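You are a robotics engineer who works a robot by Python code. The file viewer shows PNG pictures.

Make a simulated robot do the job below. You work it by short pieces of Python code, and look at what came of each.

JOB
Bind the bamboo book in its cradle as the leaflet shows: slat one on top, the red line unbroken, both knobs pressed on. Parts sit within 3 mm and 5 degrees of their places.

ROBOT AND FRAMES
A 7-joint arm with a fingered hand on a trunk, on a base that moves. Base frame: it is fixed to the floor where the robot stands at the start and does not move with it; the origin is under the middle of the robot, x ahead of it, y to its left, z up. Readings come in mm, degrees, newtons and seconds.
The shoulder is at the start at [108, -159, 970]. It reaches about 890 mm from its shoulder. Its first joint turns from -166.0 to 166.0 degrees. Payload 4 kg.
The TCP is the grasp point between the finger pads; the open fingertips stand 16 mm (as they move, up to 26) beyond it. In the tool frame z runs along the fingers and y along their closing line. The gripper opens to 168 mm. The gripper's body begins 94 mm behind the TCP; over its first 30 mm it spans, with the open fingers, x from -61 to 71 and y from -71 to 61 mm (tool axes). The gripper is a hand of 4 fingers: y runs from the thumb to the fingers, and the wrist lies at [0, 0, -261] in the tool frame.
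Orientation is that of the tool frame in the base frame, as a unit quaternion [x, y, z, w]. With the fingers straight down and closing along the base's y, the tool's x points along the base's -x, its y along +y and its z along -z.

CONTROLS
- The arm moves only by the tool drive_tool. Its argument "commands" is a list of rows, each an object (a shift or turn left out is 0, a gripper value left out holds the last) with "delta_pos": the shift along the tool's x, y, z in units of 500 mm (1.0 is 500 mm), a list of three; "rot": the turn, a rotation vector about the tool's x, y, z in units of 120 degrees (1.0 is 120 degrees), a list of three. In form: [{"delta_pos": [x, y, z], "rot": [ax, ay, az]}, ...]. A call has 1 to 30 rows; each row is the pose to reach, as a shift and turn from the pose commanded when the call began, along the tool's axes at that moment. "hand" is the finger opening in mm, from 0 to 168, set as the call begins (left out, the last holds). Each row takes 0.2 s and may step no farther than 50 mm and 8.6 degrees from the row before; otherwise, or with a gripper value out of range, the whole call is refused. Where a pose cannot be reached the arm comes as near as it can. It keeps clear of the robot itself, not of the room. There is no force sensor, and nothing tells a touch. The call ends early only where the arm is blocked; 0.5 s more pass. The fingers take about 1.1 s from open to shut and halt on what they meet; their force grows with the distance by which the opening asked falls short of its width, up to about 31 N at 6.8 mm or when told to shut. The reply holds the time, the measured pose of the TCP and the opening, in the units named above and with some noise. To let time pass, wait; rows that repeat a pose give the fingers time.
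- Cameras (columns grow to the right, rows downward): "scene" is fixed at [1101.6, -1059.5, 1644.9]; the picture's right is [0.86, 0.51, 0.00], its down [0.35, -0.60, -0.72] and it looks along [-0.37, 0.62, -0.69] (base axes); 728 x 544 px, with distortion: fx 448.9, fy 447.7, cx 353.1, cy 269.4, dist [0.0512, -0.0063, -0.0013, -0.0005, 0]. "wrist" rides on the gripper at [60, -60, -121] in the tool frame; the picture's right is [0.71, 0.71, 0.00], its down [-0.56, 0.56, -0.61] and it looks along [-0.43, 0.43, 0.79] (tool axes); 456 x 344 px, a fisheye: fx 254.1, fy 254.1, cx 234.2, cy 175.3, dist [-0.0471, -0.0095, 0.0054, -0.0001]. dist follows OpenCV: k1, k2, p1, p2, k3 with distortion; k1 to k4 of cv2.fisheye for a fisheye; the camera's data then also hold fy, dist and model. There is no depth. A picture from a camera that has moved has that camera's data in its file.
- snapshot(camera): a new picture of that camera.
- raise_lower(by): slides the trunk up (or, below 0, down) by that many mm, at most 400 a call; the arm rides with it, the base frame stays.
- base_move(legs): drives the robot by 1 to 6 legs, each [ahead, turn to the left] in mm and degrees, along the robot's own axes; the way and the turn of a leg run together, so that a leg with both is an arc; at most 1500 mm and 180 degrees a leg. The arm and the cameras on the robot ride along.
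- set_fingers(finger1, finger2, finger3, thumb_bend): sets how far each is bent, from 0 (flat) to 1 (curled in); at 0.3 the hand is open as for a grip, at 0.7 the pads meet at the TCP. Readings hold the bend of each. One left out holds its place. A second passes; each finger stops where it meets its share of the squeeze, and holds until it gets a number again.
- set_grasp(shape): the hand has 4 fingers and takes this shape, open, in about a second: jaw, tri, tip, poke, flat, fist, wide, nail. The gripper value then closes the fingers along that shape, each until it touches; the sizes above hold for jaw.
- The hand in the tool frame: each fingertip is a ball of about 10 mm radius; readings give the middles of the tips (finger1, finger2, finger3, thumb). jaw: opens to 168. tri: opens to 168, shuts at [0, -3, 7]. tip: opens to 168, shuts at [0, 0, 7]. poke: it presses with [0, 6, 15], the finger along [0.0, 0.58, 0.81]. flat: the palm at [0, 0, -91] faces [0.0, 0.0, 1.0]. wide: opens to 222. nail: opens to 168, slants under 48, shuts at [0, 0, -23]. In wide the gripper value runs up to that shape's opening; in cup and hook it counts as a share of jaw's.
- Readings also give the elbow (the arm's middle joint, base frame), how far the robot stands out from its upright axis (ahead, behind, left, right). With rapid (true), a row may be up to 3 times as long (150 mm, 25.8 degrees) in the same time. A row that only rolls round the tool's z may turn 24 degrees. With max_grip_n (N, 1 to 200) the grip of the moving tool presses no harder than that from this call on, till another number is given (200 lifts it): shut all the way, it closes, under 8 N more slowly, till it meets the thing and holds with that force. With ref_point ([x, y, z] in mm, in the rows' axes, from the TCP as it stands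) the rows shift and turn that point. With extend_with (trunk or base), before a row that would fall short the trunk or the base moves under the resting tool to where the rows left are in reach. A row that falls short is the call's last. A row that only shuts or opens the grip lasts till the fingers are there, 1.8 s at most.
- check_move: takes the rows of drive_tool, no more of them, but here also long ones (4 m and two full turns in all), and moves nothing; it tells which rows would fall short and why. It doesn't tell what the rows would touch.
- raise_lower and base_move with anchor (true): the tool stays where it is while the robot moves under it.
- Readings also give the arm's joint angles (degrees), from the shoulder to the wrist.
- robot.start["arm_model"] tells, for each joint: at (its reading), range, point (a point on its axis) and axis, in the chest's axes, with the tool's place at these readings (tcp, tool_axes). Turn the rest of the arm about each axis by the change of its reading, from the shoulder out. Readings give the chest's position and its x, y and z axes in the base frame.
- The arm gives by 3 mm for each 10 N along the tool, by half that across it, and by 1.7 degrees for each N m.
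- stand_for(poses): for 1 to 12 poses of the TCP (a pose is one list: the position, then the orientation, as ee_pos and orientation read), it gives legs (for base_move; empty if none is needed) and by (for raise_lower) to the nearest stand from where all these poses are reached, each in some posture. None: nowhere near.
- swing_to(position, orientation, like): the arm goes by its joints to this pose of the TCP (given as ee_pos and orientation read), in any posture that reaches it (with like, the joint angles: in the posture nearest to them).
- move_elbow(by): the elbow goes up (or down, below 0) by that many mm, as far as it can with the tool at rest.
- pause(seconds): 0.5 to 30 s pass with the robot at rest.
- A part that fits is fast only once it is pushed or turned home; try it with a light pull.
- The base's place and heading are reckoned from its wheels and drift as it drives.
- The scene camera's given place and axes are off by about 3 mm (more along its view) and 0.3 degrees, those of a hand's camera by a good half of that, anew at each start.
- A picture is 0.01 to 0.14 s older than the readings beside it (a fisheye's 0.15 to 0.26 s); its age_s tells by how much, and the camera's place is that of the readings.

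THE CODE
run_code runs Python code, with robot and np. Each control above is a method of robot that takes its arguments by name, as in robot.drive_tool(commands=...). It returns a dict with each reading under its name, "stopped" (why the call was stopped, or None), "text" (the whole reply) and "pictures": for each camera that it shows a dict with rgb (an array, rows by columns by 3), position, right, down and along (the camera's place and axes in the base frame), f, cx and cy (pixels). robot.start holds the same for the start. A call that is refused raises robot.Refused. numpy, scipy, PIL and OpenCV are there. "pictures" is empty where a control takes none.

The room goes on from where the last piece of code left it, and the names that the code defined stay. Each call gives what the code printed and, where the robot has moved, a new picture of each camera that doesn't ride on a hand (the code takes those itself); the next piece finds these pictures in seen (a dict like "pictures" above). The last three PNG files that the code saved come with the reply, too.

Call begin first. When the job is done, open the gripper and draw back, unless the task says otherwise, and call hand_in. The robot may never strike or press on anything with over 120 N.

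Request:
begin()

```text
The code runs in /workdir/runs/start0.
t: 0.0
ee_pos: [312.4, -373.4, 1089.2]
orientation: [0.0, 1.0, 0.0, 0.001]
width: 167.8
shape: jaw
bend: [0.3, 0.3, 0.3, 0.3]
fingertips: [[93.4, -0.1, 7.0], [0.0, 93.9, 6.9], [-92.4, 0.0, 6.6], [-0.8, -93.6, 6.7]]
joint angles: [73.4, -21.2, -4.3, 94.2, -24.7, 90.1, -117.4]
elbow: [118.3, -171.5, 1314.6]
trunk travel left (down, up): [-534.0, 56.0]
robot x, y, heading: [0.7, 0.6, -0.2]
stands out: [418.0, 255.0, 267.0, 479.0]
chest position: [0.1, -0.6, 1049.1]
chest axes: [[1.0, 0.0, 0.0], [0.0, 1.0, 0.0001], [0.0, -0.0001, 1.0]]
at 0 s; pictures: scene
```

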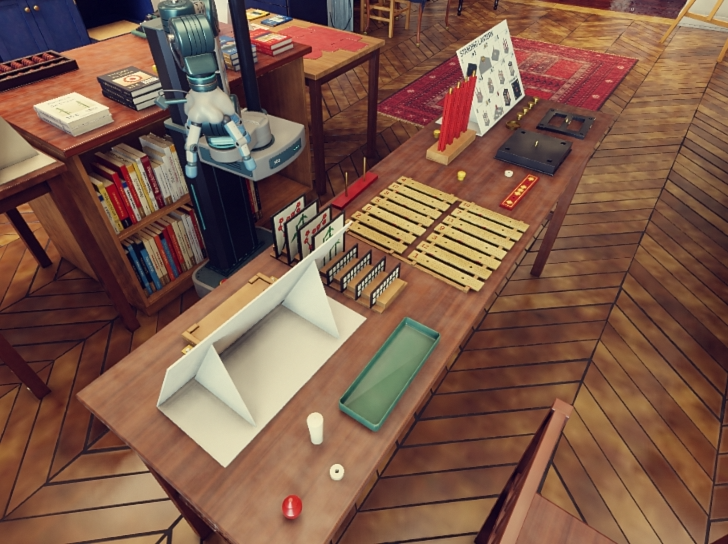

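```python
from PIL import Image
import cv2
print({k:v for k,v in robot.start.items() if k not in ('pictures',)})
r=robot.snapshot(camera='wrist')
p=r['pictures']['wrist']
print({k:v for k,v in p.items() if k!='rgb'})
Image.fromarray(p['rgb']).resize((912,688),Image.LANCZOS).save('w.png')
s=robot.start['pictures']['scene']
print({k:v for k,v in s.items() if k!='rgb'})
Image.fromarray(s['rgb']).resize((1456,1088),Image.LANCZOS).save('s.png')
```

```text
{'stopped': None, 'text': 't: 0.0\nee_pos: [312.4, -373.4, 1089.2]\norientation: [0.0, 1.0, 0.0, 0.001]\nwidth: 167.8\nshape: jaw\nbend: [0.3, 0.3, 0.3, 0.3]\nfingertips: [[93.4, -0.1, 7.0], [0.0, 93.9, 6.9], [-92.4, 0.0, 6.6], [-0.8, -93.6, 6.7]]\njoint angles: [73.4, -21.2, -4.3, 94.2, -24.7, 90.1, -117.4]\nelbow: [118.3, -171.5, 1314.6]\ntrunk travel left (down, up): [-534.0, 56.0]\nrobot x, y, heading: [0.7, 0.6, -0.2]\nstands out: [418.0, 255.0, 267.0, 479.0]\nchest position: [0.1, -0.6, 1049.1]\nchest axes: [[1.0, 0.0, 0.0], [0.0, 1.0, 0.0001], [0.0, -0.0001, 1.0]]', 't': 0.0, 'ee_pos': [312.4, -373.4, 1089.2], 'orientation': [0.0, 1.0, 0.0, 0.001], 'width': 167.8, 'shape': 'jaw', 'bend': [0.3, 0.3, 0.3, 0.3], 'fingertips': [[93.4, -0.1, 7.0], [0.0, 93.9, 6.9], [-92.4, 0.0, 6.6], [-0.8, -93.6, 6.7]], 'joint angles': [73.4, -21.2, -4.3, 94.2, -24.7, 90.1, -117.4], 'elbow': [118.3, -171.5, 1314.6], 'trunk travel left (down, up)': [-534.0, 56.0], 'robot x, y, heading': [0.7, 0.6, -0.2], 'stands out': [418.0, 255.0, 267.0, 479.0], 'chest position': [0.1, -0.6, 1049.1], 'chest axes': [[1.0, 0.0, 0.0], [0.0, 1.0, 0.0001], [0.0, -0.0001, 1.0]], 'arm_model': {'at': [73.37, -21.18, -4.33, 94.22, -24.71, 90.1, -117.45], 'range': [[-164.0, 164.0], [-135.0, 135.0], [-84.0, 118.0], [2.0, 147.0], [-84.0, 84.0], [-115.0, 115.0], [-172.0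, 172.0]], 'point': [[60.0, 0.1, -159.7], [107.5, -159.0, -79.7], [107.5, -159.0, 0.1], [117.4, -171.6, 264.3], [247.0, -338.7, 300.7], [313.5, -373.2, 300.8], [313.4, -373.3, 230.8]], 'axis': [[0.0, -0.0001, -1.0], [0.0, -0.0001, -1.0], [0.79, 0.6131, -0.0001], [0.79, 0.6131, -0.0001], [0.0011, -0.0015, -1.0], [0.4614, 0.8872, -0.0009], [-0.0005, -0.0007, -1.0]], 'slides': [False, False, False, False, False, False, False], 'tcp': [313.3, -373.4, 40.0], 'tool_axes': [[-1.0, 0.0005, 0.0005], [0.0005, 1.0, -0.0007], [-0.0005, -0.0007, -1.0]]}}
{'position': array([ 253.2, -434.6, 1209. ]), 'right': array([-7.068e-01,  7.075e-01, -1.000e-04]), 'down': array([0.5583, 0.5579, 0.614 ]), 'along': array([ 0.4345,  0.4339, -0.7892]), 'f': 254.1, 'cx': 234.2, 'cy': 175.3, 'fy': 254.1, 'dist': array([-0.0471, -0.0095,  0.0054, -0.0001]), 'model': 'fisheye', 'age_s': 0.201}
{'position': array([ 1101.6, -1059.5,  1644.9]), 'right': array([0.8596, 0.511 , 0.    ]), 'down': array([ 0.3538, -0.5951, -0.7216]), 'along': array([-0.3687,  0.6203, -0.6923]), 'f': 448.9, 'cx': 353.1, 'cy': 269.4, 'fy': 447.7, 'dist': array([ 0.0512, -0.0063, -0.0013, -0.0005,  0.    ]), 'model': 'radial', 'age_s': 0.056}
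at 0 s; pictures: w.png, s.png
```

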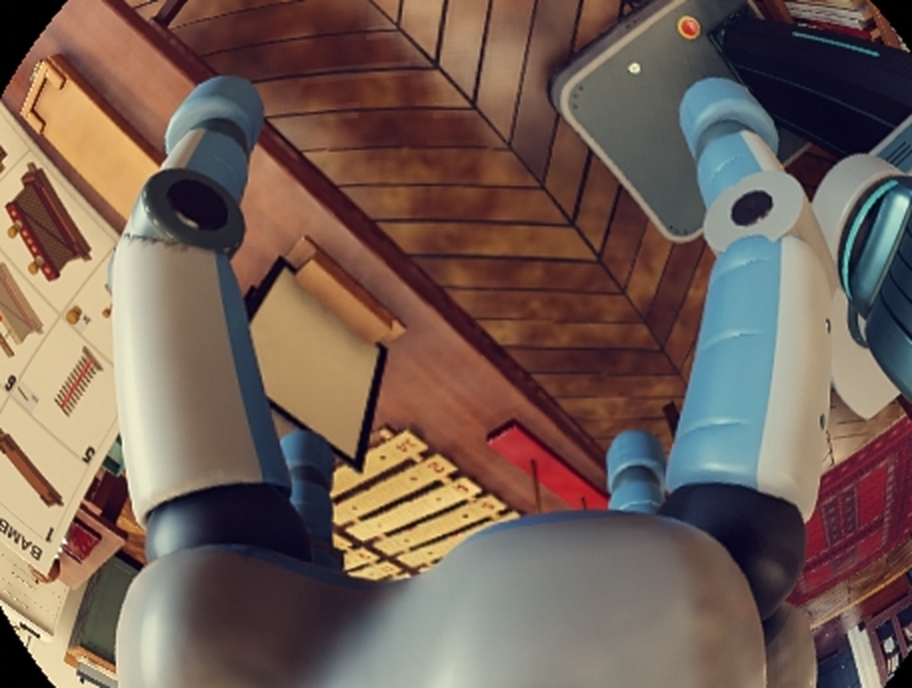

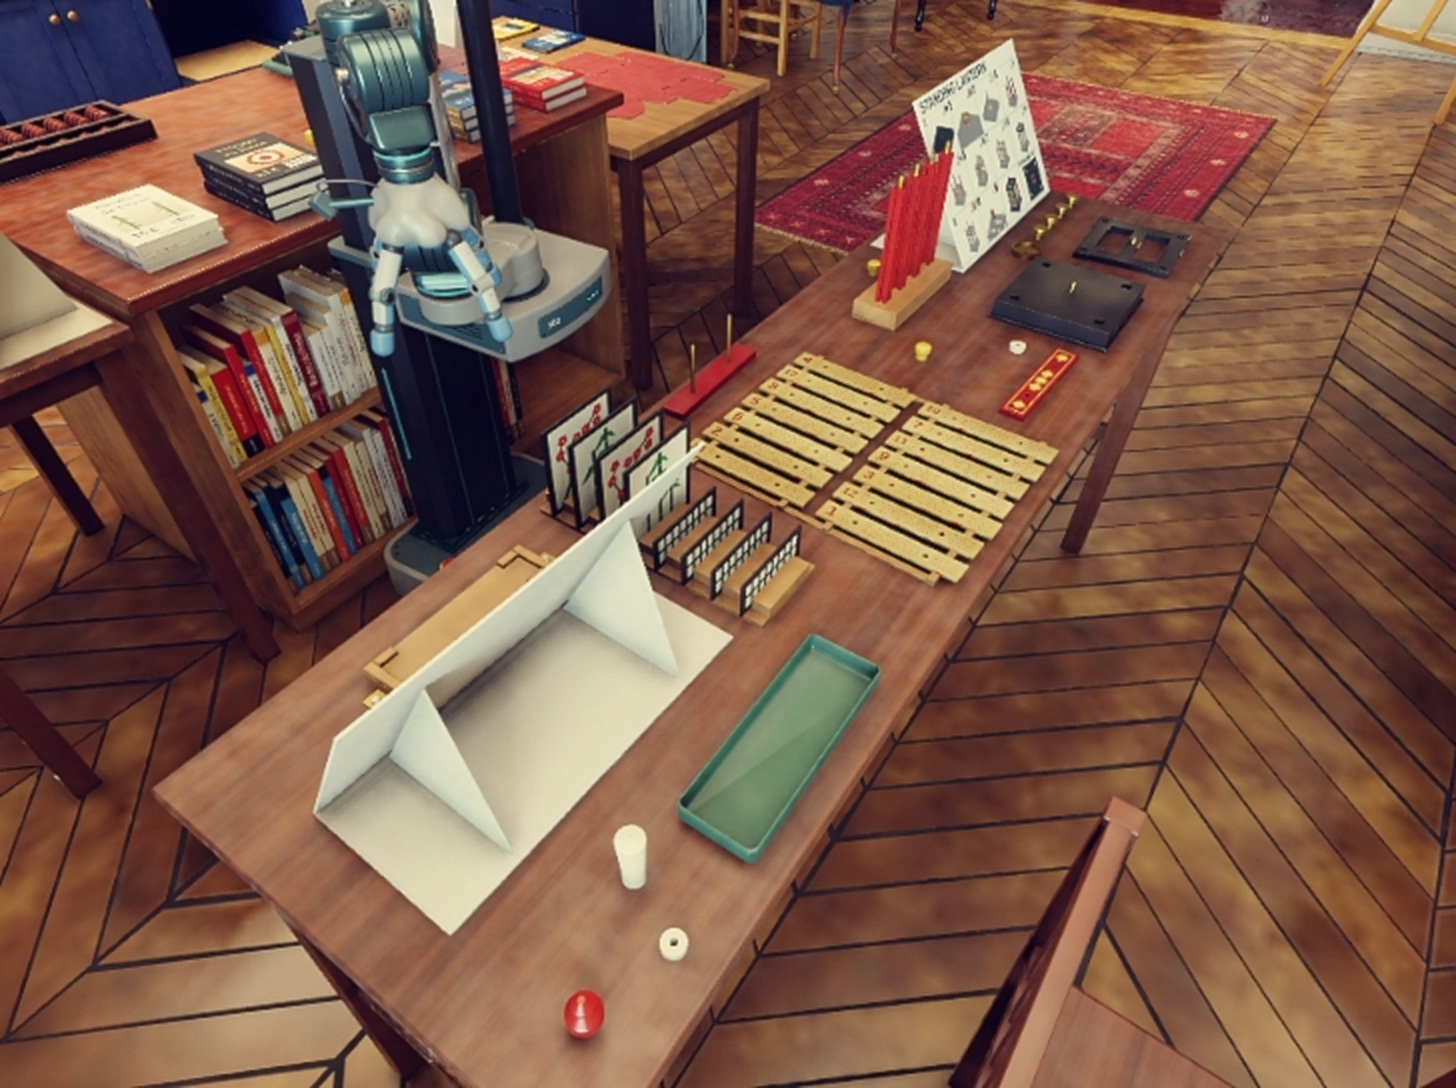

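```python
from scipy.spatial.transform import Rotation as Rot, Slerp
import time
def K(p): return np.array([[p['f'],0,p['cx']],[0,p.get('fy',p['f']),p['cy']],[0,0,1.]])
def Rc(p):
    M=np.array([p['right'],p['down'],p['along']]).T
    u,_,vt=np.linalg.svd(M); return u@vt
def rays(p,uv):
    uv=np.array(uv,float).reshape(-1,1,2)
    if p['model']=='fisheye':
        x=(uv[:,0,0]-p['cx'])/p['f']; y=(uv[:,0,1]-p['cy'])/p['fy']
        td=np.hypot(x,y); th=td.copy(); k=p['dist']
        for i in range(12):
            f=th*(1+k[0]*th**2+k[1]*th**4+k[2]*th**6+k[3]*th**8)-td
            th-=f/(1+3*k[0]*th**2+5*k[1]*th**4+7*k[2]*th**6+9*k[3]*th**8)
        s=np.sin(th)/np.maximum(td,1e-9)
        d=np.stack([x*s,y*s,np.cos(th)],1)
    else:
        n=cv2.undistortPoints(uv,K(p),np.array(p['dist'],float))[:,0]
        d=np.c_[n,np.ones(len(n))]; d/=np.linalg.norm(d,axis=1)[:,None]
    return d@Rc(p).T
def proj(p,X):
    X=np.array(X,float).reshape(-1,3); c=(X-p['position'])@Rc(p)
    if p['model']=='fisheye':
        r=np.hypot(c[:,0],c[:,1]); th=np.arctan2(r,c[:,2]); k=p['dist']
        td=th*(1+k[0]*th**2+k[1]*th**4+k[2]*th**6+k[3]*th**8); s=td/np.maximum(r,1e-9)
        return np.stack([p['cx']+p['f']*c[:,0]*s,p['cy']+p['fy']*c[:,1]*s],1)
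    x=c[:,0]/c[:,2]; y=c[:,1]/c[:,2]; k1,k2,p1,p2,k3=p['dist']; r2=x*x+y*y
    g=1+k1*r2+k2*r2**2+k3*r2**3
    return np.stack([p['cx']+p['f']*(x*g+2*p1*x*y+p2*(r2+2*x*x)),p['cy']+p['fy']*(y*g+p1*(r2+2*y*y)+2*p2*x*y)],1)
def onz(p,uv,z):
    d=rays(p,uv); t=(z-p['position'][2])/d[:,2]; return p['position']+d*t[:,None]
def tri(obs):
    A=np.zeros((3,3)); b=np.zeros(3); L=[]
    for p,uv in obs:
        d=rays(p,[uv])[0]; M=np.eye(3)-np.outer(d,d); A+=M; b+=M@p['position']; L.append((M,p['position']))
    X=np.linalg.solve(A,b); return X,[round(float(np.linalg.norm(M@(X-o))),2) for M,o in L]
np.set_printoptions(precision=1,suppress=True,linewidth=160)
S0=s; W0=p
def h(u,v,k=2): return ((u+.5)/k-.5,(v+.5)/k-.5)
print(tri([(S0,h(663,408)),(W0,h(487,438))]))
print(tri([(S0,h(693,345)),(W0,h(534,460))]))
print(tri([(S0,h(363,668)),(W0,h(50,55))]))
for z in (750,):
  for n,uv in dict(tc1=(153,791),tc2=(1230,228),cr1=(363,668),cr2=(520,545),lf1=(313,812),lf2=(449,935),lf3=(733,636),red1=(663,408),red2=(755,350),knob=(922,355),knob2=(874,272),cov1=(1000,410),cov2=(1077,355),s1=(815,520),s2=(960,580),s3=(1058,452),s4=(805,353)).items():
    print(n,onz(S0,[h(*uv)],z))
```

```text
(array([ 497.4, -166.6,  878.4]), [0.8, 0.8])
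(array([487.5, -94.1, 908.9]), [30.93, 30.93])
(array([ 469.1, -725.2,  865. ]), [0.62, 0.62])
tc1 [[ 308.4 -911.3  750. ]]
tc2 [[1105.  1170.2  750. ]]
cr1 [[ 376.4 -675.4  750. ]]
cr2 [[ 402.1 -404.   750. ]]
lf1 [[ 477.6 -842.8  750. ]]
lf2 [[ 695. -868.  750.]]
lf3 [[ 746.8 -396.1  750. ]]
red1 [[396.5 -18.4 750. ]]
red2 [[443.7 221.2 750. ]]
knob [[713.8 360.1 750. ]]
knob2 [[513.5 607.5 750. ]]
cov1 [[888.3 264.9 750. ]]
cov2 [[954.4 498.9 750. ]]
s1 [[ 741.  -140.9  750. ]]
s2 [[ 964.6 -149.9  750. ]]
s3 [[1002.3  199.7  750. ]]
s4 [[527.4 258.8 750. ]]
at 0 s; pictures: none, as the robot has not moved
```

```python
for z in (860,):
  for n,uv in dict(tc1=(153,791),tc2=(1230,228),cr1=(363,668),cr2=(520,545),lf1=(313,812),lf2=(449,935),lf3=(733,636),red1=(663,408),red2=(755,350),knob=(922,355),knob2=(874,272),cov1=(1000,410),cov2=(1077,355),s1=(815,520),s2=(960,580),s3=(1058,452),s4=(805,353)).items():
    print(n,onz(S0,[h(*uv)],z))
def ortho(p,x0,x1,y0,y1,z,s=2.0,grid=None):
    # picture up = +x, left = +y
    xs=np.arange(x1,x0,-1/s); ys=np.arange(y1,y0,-1/s)
    Y,X=np.meshgrid(ys,xs); P=np.stack([X.ravel(),Y.ravel(),np.full(X.size,z)],1)
    uv=proj(p,P).reshape(X.shape+(2,)).astype(np.float32)
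    im=cv2.remap(p['rgb'],uv[...,0],uv[...,1],cv2.INTER_CUBIC)
    if grid:
        for x in np.arange(np.ceil(x0/grid)*grid,x1,grid):
            r=int(round((x1-x)*s)); cv2.line(im,(0,r),(12,r),(0,255,255),1); cv2.putText(im,str(int(x)),(14,r+4),0,0.4,(0,255,255),1)
        for y in np.arange(np.ceil(y0/grid)*grid,y1,grid):
            c=int(round((y1-y)*s)); cv2.line(im,(c,0),(c,12),(0,255,255),1); cv2.putText(im,str(int(y)),(c-12,24),0,0.4,(0,255,255),1)
    return im
def save(im,n,k=1):
    I=Image.fromarray(im)
    if k!=1: I=I.resize((int(I.width*k),int(I.height*k)),Image.LANCZOS)
    I.save(n)
save(ortho(S0,350,1100,-1000,900,860,0.9,100),'o.png')
save(S0['rgb'][130:310,320:560],'c.png',5)
```

```text
tc1 [[ 405.9 -929.5  860. ]]
tc2 [[1104.6  896.1  860. ]]
cr1 [[ 465.6 -722.6  860. ]]
cr2 [[ 488.1 -484.6  860. ]]
lf1 [[ 554.3 -869.5  860. ]]
lf2 [[ 745.  -891.6  860. ]]
lf3 [[ 790.4 -477.6  860. ]]
red1 [[ 483.2 -146.3  860. ]]
red2 [[524.6  63.7 860. ]]
knob [[761.5 185.6 860. ]]
knob2 [[585.8 402.6 860. ]]
cov1 [[914.6 102.1 860. ]]
cov2 [[972.5 307.3 860. ]]
s1 [[ 785.3 -253.8  860. ]]
s2 [[ 981.4 -261.8  860. ]]
s3 [[1014.5   45.   860. ]]
s4 [[598.   96.7 860. ]]
at 0 s; pictures: o.png, c.png
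```

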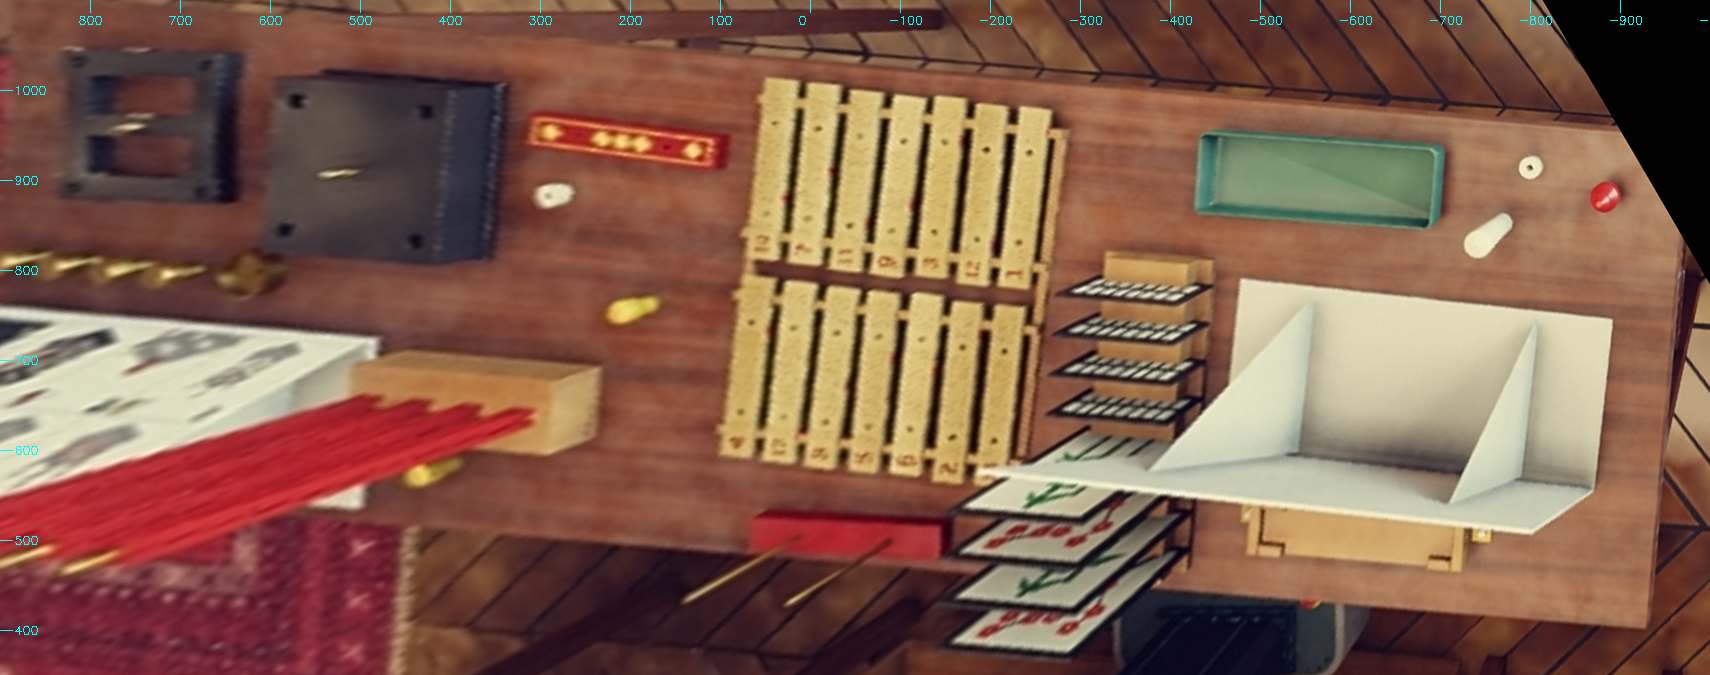

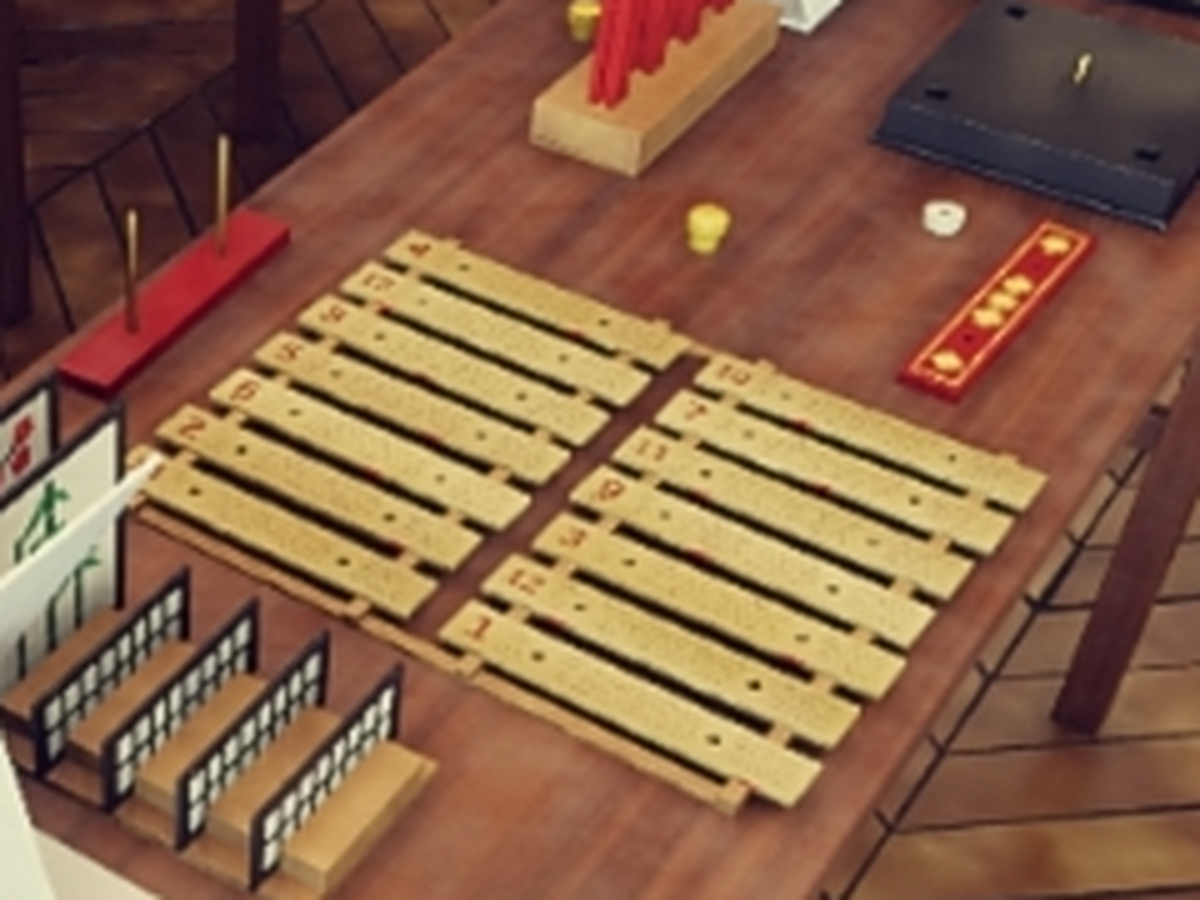

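```python
class St: pass
G=St()
G.P=np.array(robot.start['ee_pos'],float); G.R=Rot.from_quat(robot.start['orientation']); G.r=robot.start
def sync(r):
    G.r=r; G.P=np.array(r['ee_pos'],float); G.R=Rot.from_quat(r['orientation'])
def brief(r):
    return f"t={r['t']} pos={r['ee_pos']} q={r['orientation']} w={r['width']} stop={r['stopped']} J={r['joint angles']}"
def mkrows(wps,step=40,astep=7.5):
    rows=[]; P=G.P.copy(); R=G.R
    for (P1,R1) in wps:
        P1=np.array(P1,float); R1=R if R1 is None else R1
        dv=(R.inv()*R1).as_rotvec()
        n=max(1,int(np.ceil(max(np.linalg.norm(P1-P)/step,np.degrees(np.linalg.norm(dv))/astep)-1e-9)))
        for i in range(1,n+1):
            rows.append((P+(P1-P)*i/n, R*Rot.from_rotvec(dv*i/n)))
        P,R=P1,R1
    return rows
def rel(rows):
    return [dict(delta_pos=(G.R.inv().apply(P-G.P)/500).tolist(),rot=(np.degrees((G.R.inv()*R).as_rotvec())/120).tolist()) for P,R in rows]
def drive(rows,**kw):
    r=None
    while rows:
        ch=rows[:30]; rows=rows[30:]
        r=robot.drive_tool(commands=rel(ch),**kw); G.r=r
        if r['stopped']:
            print('STOPPED',r['text']); sync(r); return r
        G.P,G.R=ch[-1]
    return r
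def go(P=None,R=None,step=40,astep=7.5,**kw):
    return drive(mkrows([(G.P if P is None else P,R)],step,astep),**kw)
def chk(wps):
    r=robot.check_move(commands=rel([(np.array(P,float),G.R if R is None else R) for P,R in wps])); return r['text']
def Rdown(yaw=0):
    return Rot.from_euler('z',yaw,degrees=True)*Rot.from_quat([0,1,0,0])
CP=np.array([60,-60,-121.])
R0=Rot.from_quat(robot.start['orientation'])
CR=R0.inv().as_matrix()@Rc(W0); print(CR*100, R0.inv().apply(W0['position']-G.P))
def lookR(az,toolpitch):
    # camera heading az; tool tilted toolpitch deg from straight down toward that heading
    return Rot.from_euler('z',az,degrees=True)*Rot.from_euler('y',-toolpitch,degrees=True)*Rdown(-45)
def snap(name=None,k=2,cam='wrist',rot180=False):
    r=robot.snapshot(camera=cam); p=r['pictures'][cam]; p['ee']=(np.array(r['ee_pos']),Rot.from_quat(r['orientation'])); p['tips']=np.array(r['fingertips'])
    if name: save(p['rgb'][::-1,::-1].copy() if rot180 else p['rgb'],name,k)
    return p
R1=lookR(-8,55); cam=np.array([330,-620,1100.]); P1=cam-R1.apply(CP); print(P1,R1.apply(CR[:,2])*100, P1+R1.apply([0,0,-261]))
print(chk([(P1,R1)]))
```

```text
[[ 70.7 -56.  -43.3]
 [ 70.7  55.8  43.4]
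 [ -0.1 -61.3  79. ]] [  59.   -61.2 -119.9]
[ 476.3 -640.6 1100.1] [ 98.9 -13.8   4.9] [ 264.6 -610.8 1249.8]
would fall short: row 1 (row 1: joint 4, 6, 7 at its end (1 is at the shoulder); short by 141.0 mm and 34.0 degrees; the last pose is in reach with the trunk moved by 50.0 mm; with extend_with the robot looks for a place from which the rows are in reach)
fingertips at the last pose, as now bent (base frame): [[455.0, -571.0, 1042.0], [530.0, -582.0, 1150.0], [511.0, -712.0, 1150.0], [436.0, -701.0, 1042.0]]
at 0 s; pictures: scene
```

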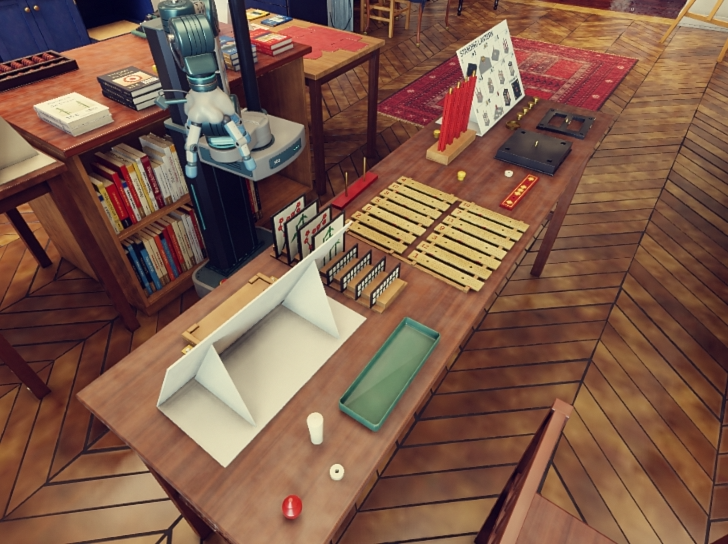

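```python
print(tri([(S0,h(700,445)),(W0,h(45,583))]))
for tp,cam in [(30,[300,-600,1150]),(35,[280,-580,1130]),(40,[280,-580,1130]),(30,[300,-560,1130])]:
    R1=lookR(-12,tp); cam=np.array(cam,float); P1=cam-R1.apply(CP); print(tp,P1,R1.apply(CR[:,2])*100, P1+R1.apply([0,0,-261]))
    print(chk([(P1,R1)]))
```

```text
(array([ 746.9, -470.4, 1116.8]), [5.02, 5.02])
30 [ 431.1 -627.9 1087.6] [ 90.6 -19.2 -37.8] [ 303.4 -600.7 1313.7]
would fall short: row 1 (row 1: joint 4, 6 at its end (1 is at the shoulder); short by 59.0 mm and 13.0 degrees; no clear posture reaches the last pose from here; it does with the tool turned by [-11.0, -8.0, -5.0] degrees about the base axes; with extend_with the robot looks for a place from which the rows are in reach)
fingertips at the last pose, as now bent (base frame): [[393.0, -553.0, 1049.0], [505.0, -576.0, 1114.0], [477.0, -705.0, 1115.0], [366.0, -681.0, 1049.0]]
35 [ 415.9 -608.9 1079.6] [ 93.5 -19.8 -29.6] [ 269.4 -577.8 1293.4]
would fall short: row 1 (row 1: joint 4, 6 at its end (1 is at the shoulder); short by 27.0 mm and 7.0 degrees; the last pose is in reach with the trunk moved by 50.0 mm; with extend_with the robot looks for a place from which the rows are in reach)
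fingertips at the last pose, as now bent (base frame): [[382.0, -534.0, 1036.0], [487.0, -557.0, 1111.0], [460.0, -685.0, 1112.0], [354.0, -663.0, 1036.0]]
40 [ 419.7 -609.7 1091.9] [ 95.6 -20.3 -21.1] [ 255.6 -574.8 1291.8]
would fall short: row 1 (row 1: joint 4, 6 at its end (1 is at the shoulder); short by 40.0 mm and 11.0 degrees; the last pose is in reach with the trunk moved by 50.0 mm; with extend_with the robot looks for a place from which the rows are in reach)
fingertips at the last pose, as now bent (base frame): [[389.0, -536.0, 1044.0], [488.0, -557.0, 1129.0], [461.0, -686.0, 1129.0], [362.0, -665.0, 1044.0]]
30 [ 431.1 -587.9 1067.6] [ 90.6 -19.2 -37.8] [ 303.4 -560.7 1293.7]
would fall short: row 1 (row 1: joint 4 at its end (1 is at the shoulder); short by 10.0 mm and 2.0 degrees; the last pose is in reach with the trunk moved by 50.0 mm; with extend_with the robot looks for a place from which the rows are in reach)
fingertips at the last pose, as now bent (base frame): [[393.0, -513.0, 1029.0], [505.0, -536.0, 1094.0], [477.0, -665.0, 1094.0], [366.0, -641.0, 1029.0]]
at 0 s; pictures: scene
```

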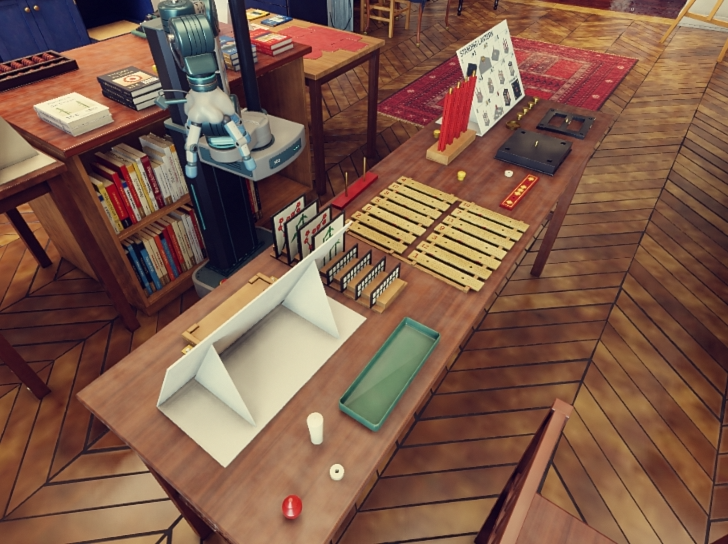

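```python
r=robot.raise_lower(by=50); sync(r); print(brief(r))
R1=lookR(-15,32); cam=np.array([330,-570,1120.]); P1=cam-R1.apply(CP); print(P1)
print(chk([(P1,R1)]))
```

```text
t=1.1 pos=[314.3, -373.7, 1140.0] q=[0.0, 1.0, -0.002, -0.002] w=167.8 stop=None J=[73.2, -21.1, -4.4, 93.7, -24.3, 90.6, -117.7]
[ 461.4 -605.2 1062.4]
every row is in reach
fingertips at the last pose, as now bent (base frame): [[428.0, -528.0, 1021.0], [535.0, -557.0, 1091.0], [501.0, -684.0, 1090.0], [393.0, -655.0, 1020.0]]
at 1 s; pictures: scene
```

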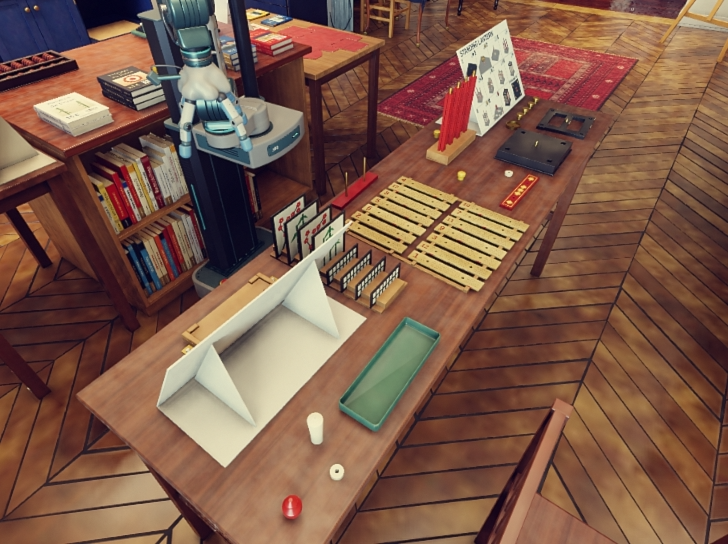

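```python
r=go(P1,R1); print(brief(r))
robot.pause(seconds=0.5)
W1=snap('w.png',3,rot180=True)
```

```text
t=5.0 pos=[443.6, -576.8, 1070.1] q=[0.434, 0.867, 0.068, 0.237] w=167.8 stop=None J=[64.7, -9.5, 64.7, 1.9, 83.6, 109.7, -171.5]
Traceback (most recent call last):
  File "code7", line 4, in <module>
    W1=snap('w.png',3,rot180=True)
  File "code4", line 43, in snap
    r=robot.snapshot(camera=cam); p=r['pictures'][cam]; p['ee']=(np.array(r['ee_pos']),Rot.from_quat(r['orientation'])); p['tips']=np.array(r['fingertips'])
                                                                          ~^^^^^^^^^^
KeyError: 'ee_pos'
at 5 s; pictures: scene
```

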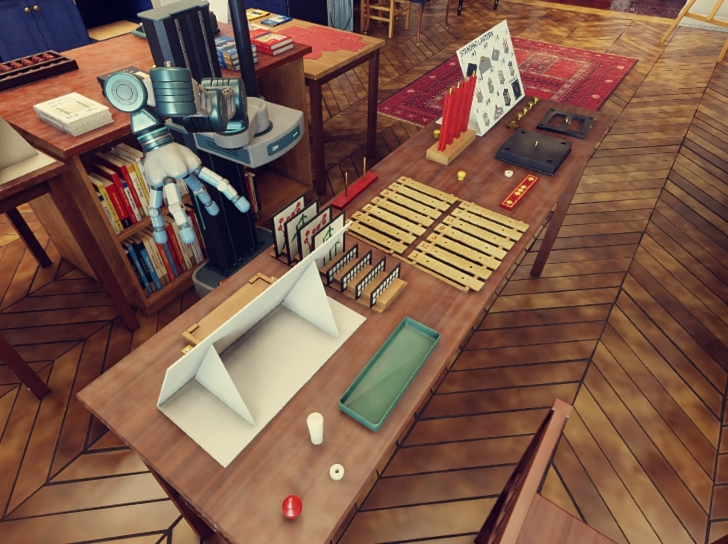

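```python
print(r['text']); print(r.keys())
r2=robot.pause(seconds=0.5); sync(r2); print(r2['text'])
def snap(name=None,k=2,cam='wrist',rot180=False):
    r=robot.snapshot(camera=cam); p=r['pictures'][cam]; p['ee']=(np.array(G.r['ee_pos']),Rot.from_quat(G.r['orientation'])); p['tips']=np.array(G.r['fingertips']); p['cmd']=(G.P.copy(),G.R)
    if name: save(p['rgb'][::-1,::-1].copy() if rot180 else p['rgb'],name,k)
    return p
W1=snap('w.png',3,rot180=True)
```

```text
t: 5.0
ee_pos: [443.6, -576.8, 1070.1]
orientation: [0.434, 0.867, 0.068, 0.237]
width: 167.8
shape: jaw
bend: [0.3, 0.3, 0.3, 0.3]
fingertips: [[93.4, -0.1, 7.0], [0.0, 93.9, 6.9], [-92.4, 0.0, 6.6], [-0.8, -93.6, 6.7]]
joint angles: [64.7, -9.5, 64.7, 1.9, 83.6, 109.7, -171.5]
elbow: [274.9, -358.0, 1177.2]
out of reach, approached as far as the arm can: row 8 (row 8: joint 4, 5, 7 at its end (1 is at the shoulder); short by 3.0 mm and 0.0 degrees)
joints allow a turn about the tool's z of: [340.0, 0.0]
trunk travel left (down, up): [-584.0, 6.0]
robot x, y, heading: [0.7, 0.6, -0.2]
stands out: [529.0, 255.0, 267.0, 666.0]
chest position: [-0.5, 0.4, 1099.1]
chest axes: [[1.0, 0.0002, 0.0006], [-0.0002, 1.0, 0.0001], [-0.0006, -0.0001, 1.0]]
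dict_keys(['stopped', 'text', 't', 'ee_pos', 'orientation', 'width', 'shape', 'bend', 'fingertips', 'joint angles', 'elbow', 'out of reach, approached as far as the arm can', "joints allow a turn about the tool's z of", 'trunk travel left (down, up)', 'robot x, y, heading', 'stands out', 'chest position', 'chest axes', 'pictures'])
t: 6.0
ee_pos: [443.9, -577.0, 1069.7]
orientation: [0.434, 0.867, 0.066, 0.236]
width: 167.8
shape: jaw
bend: [0.3, 0.3, 0.3, 0.3]
fingertips: [[93.4, -0.1, 7.0], [0.0, 93.9, 6.9], [-92.4, 0.0, 6.6], [-0.8, -93.6, 6.7]]
joint angles: [64.8, -9.7, 64.7, 1.9, 83.7, 109.5, -171.5]
elbow: [274.9, -358.0, 1177.2]
trunk travel left (down, up): [-584.0, 6.0]
robot x, y, heading: [0.7, 0.6, -0.2]
stands out: [530.0, 255.0, 267.0, 666.0]
chest position: [-0.7, -0.8, 1100.1]
chest axes: [[1.0, 0.0, 0.0], [0.0, 1.0, 0.0001], [0.0, -0.0001, 1.0]]
at 6 s; pictures: scene, w.png
```

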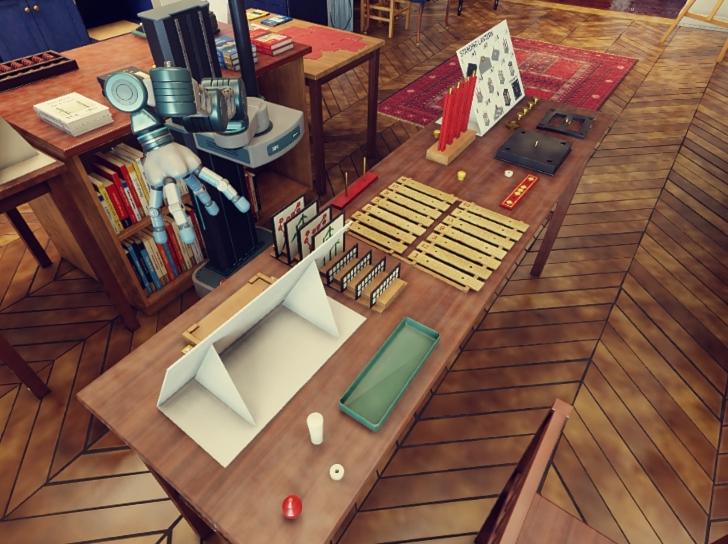

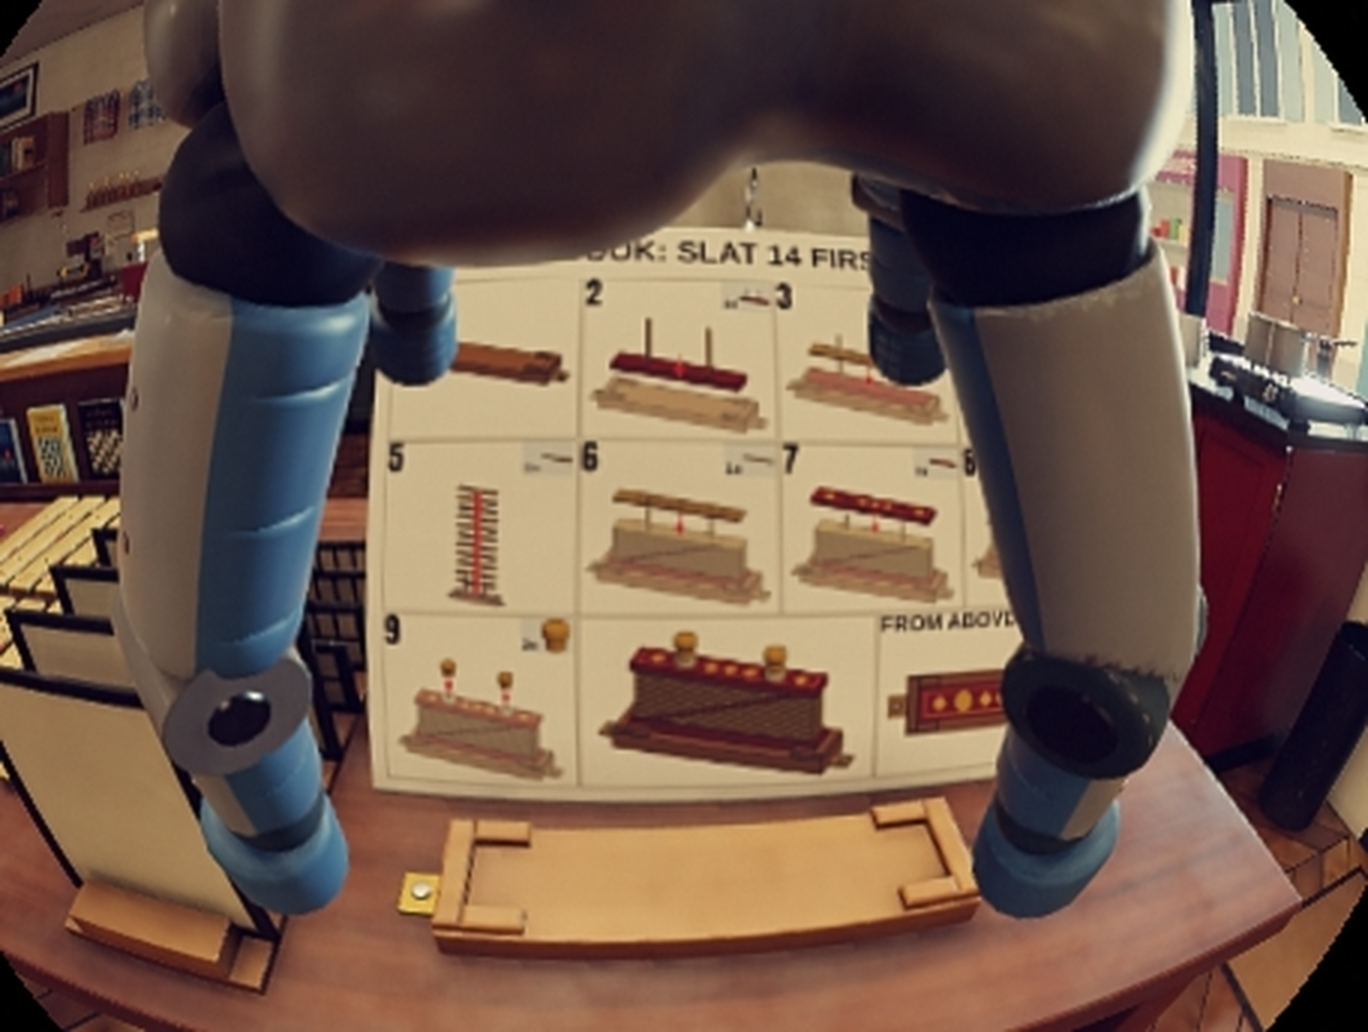

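```python
def drive(rows,**kw):
    r=None
    while rows:
        ch=rows[:30]; rows=rows[30:]
        r=robot.drive_tool(commands=rel(ch),**kw); G.r=r
        short=[k for k in r if 'reach' in k or 'short' in k]
        if r['stopped'] or short:
            print('STOPPED',r['stopped'],[(k,r[k]) for k in short]); sync(r); G.ok=False; return r
        G.P,G.R=ch[-1]
    G.ok=True
    return r
r=robot.set_grasp(shape='wide'); G.r=r; print(r['fingertips'])
robot.pause(seconds=0.5)
W2=snap('w.png',3,rot180=True)
```

```text
[[120.6, -0.1, -10.9], [-0.2, 120.7, -11.5], [-120.5, 0.3, -10.6], [-0.1, -120.3, -11.4]]
at 7 s; pictures: scene, w.png
```

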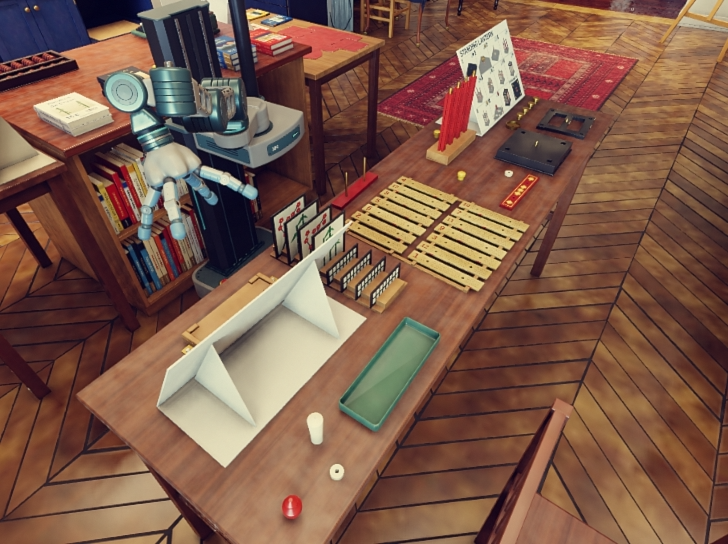

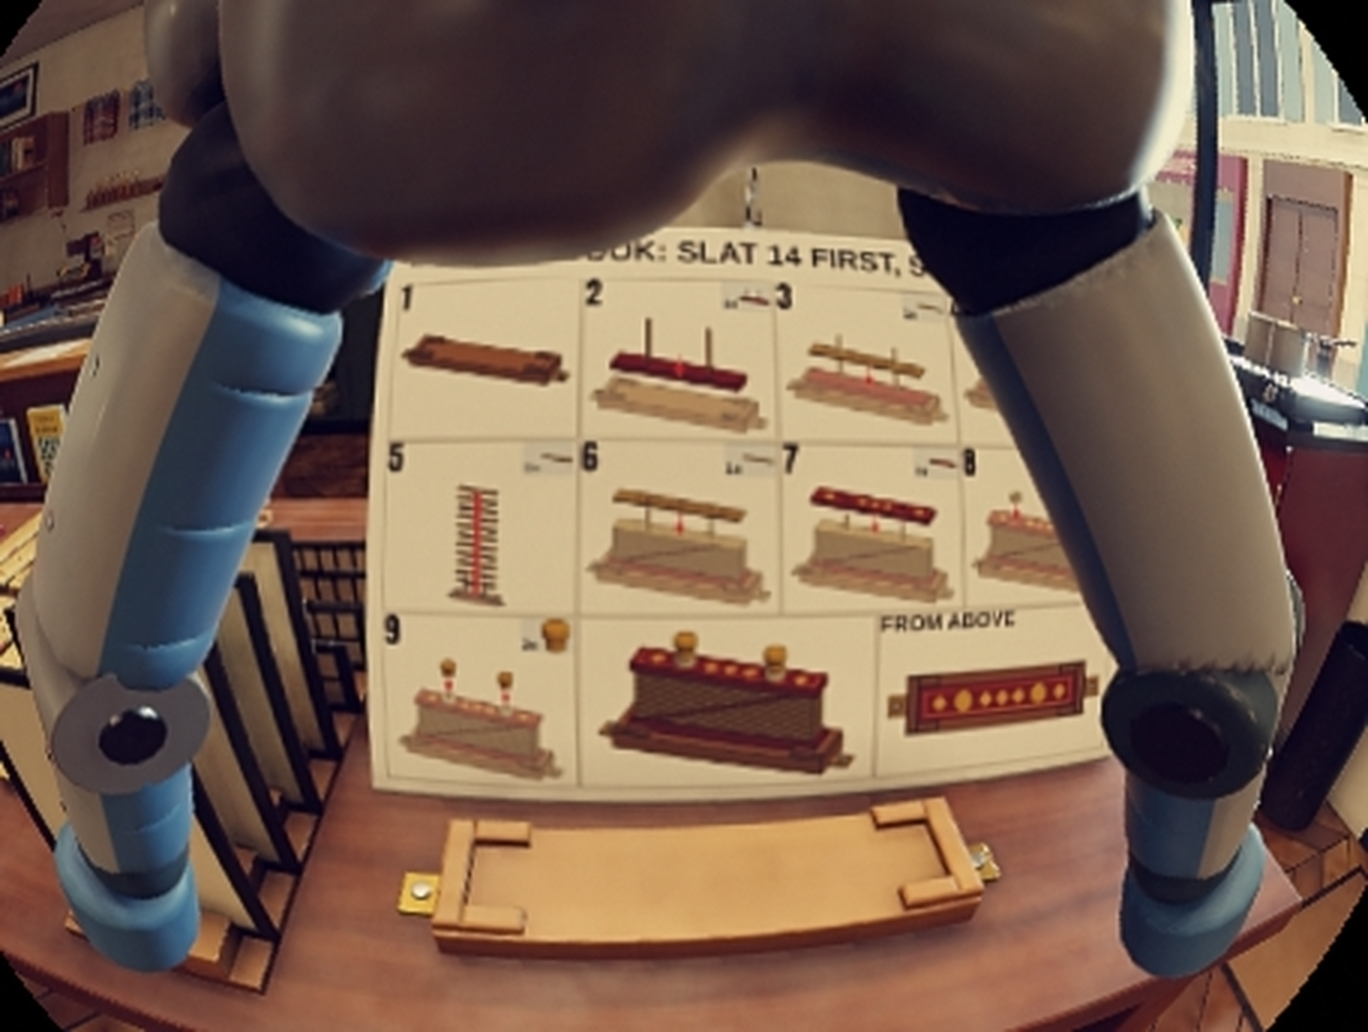

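```python
AM=robot.start['arm_model']
AX=np.array(AM['axis']); AX/=np.linalg.norm(AX,axis=1)[:,None]; PT=np.array(AM['point']); AT=np.array(AM['at']); RG=np.array(AM['range'])
def rotm(a,t):
    Kk=np.array([[0,-a[2],a[1]],[a[2],0,-a[0]],[-a[1],a[0],0]]); return np.eye(3)+np.sin(t)*Kk+(1-np.cos(t))*Kk@Kk
def fk(q):
    R=np.eye(3); t=np.zeros(3); pts=[]; axs=[]
    for i in range(7):
        pts.append(R@PT[i]+t); axs.append(R@AX[i])
        Ri=rotm(AX[i],np.radians(q[i]-AT[i])); t=R@(PT[i]-Ri@PT[i])+t; R=R@Ri
    return R@np.array(AM['tcp'])+t, R@np.array(AM['tool_axes']).T, np.array(pts), np.array(axs)
P,Rm,pts,axs=fk(G.r['joint angles']); print(P+G.r['chest position'],G.r['ee_pos']); print(pts)
print(fk(np.zeros(7)))
for uv in [(505,335),(607,255),(398,290),(510,360),(610,300)]:
    print(uv,onz(S0,[h(*uv)],880),onz(S0,[h(*uv)],820))
save(seen['scene']['rgb'][0:310,90:340],'c.png',4)
save(S0['rgb'][0:310,90:340],'c2.png',4)
```

```text
[ 442.4 -577.6 1070.7] [443.8, -577.1, 1069.8]
[[  60.     0.1 -159.7]
 [ 130.7 -150.1  -79.7]
 [ 130.7 -150.1    0.1]
 [ 275.2 -357.1   79.7]
 [ 378.  -504.7  196.7]
 [ 321.3 -553.5  200. ]
 [ 354.  -559.7  138.4]]
(array([226.1,   0.2, 809.6]), array([[-0., -1.,  0.],
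       [ 1., -0.,  0.],
       [-0.,  0.,  1.]]), array([[  60. ,    0.1, -159.7],
       [ 226. ,    0.1,  -79.7],
       [ 226.1,    0.1,    0.1],
       [ 262. ,    0.2,  262.3],
       [ 226. ,    0.2,  473.9],
       [ 226.1,    0.2,  548.8],
       [ 226.1,    0.2,  618.8]]), array([[ 0., -0., -1.],
       [ 0., -0., -1.],
       [-0.,  1., -0.],
       [-0.,  1., -0.],
       [ 1.,  0., -0.],
       [-0.,  1., -0.],
       [ 0.,  0.,  1.]]))
(505, 335) [[ 174.5 -132.1  880. ]] [[101.8 -59.3 820. ]]
(607, 255) [[155.3 177.3 880. ]] [[ 81.  274.4 820. ]]
(398, 290) [[ -73.5 -114.   880. ]] [[-165.7  -39.8  820. ]]
(510, 360) [[ 228.2 -184.8  880. ]] [[ 159.7 -116.2  820. ]]
(610, 300) [[253.6  46.6 880. ]] [[187.1 133.3 820. ]]
at 7 s; pictures: c.png, c2.png
```

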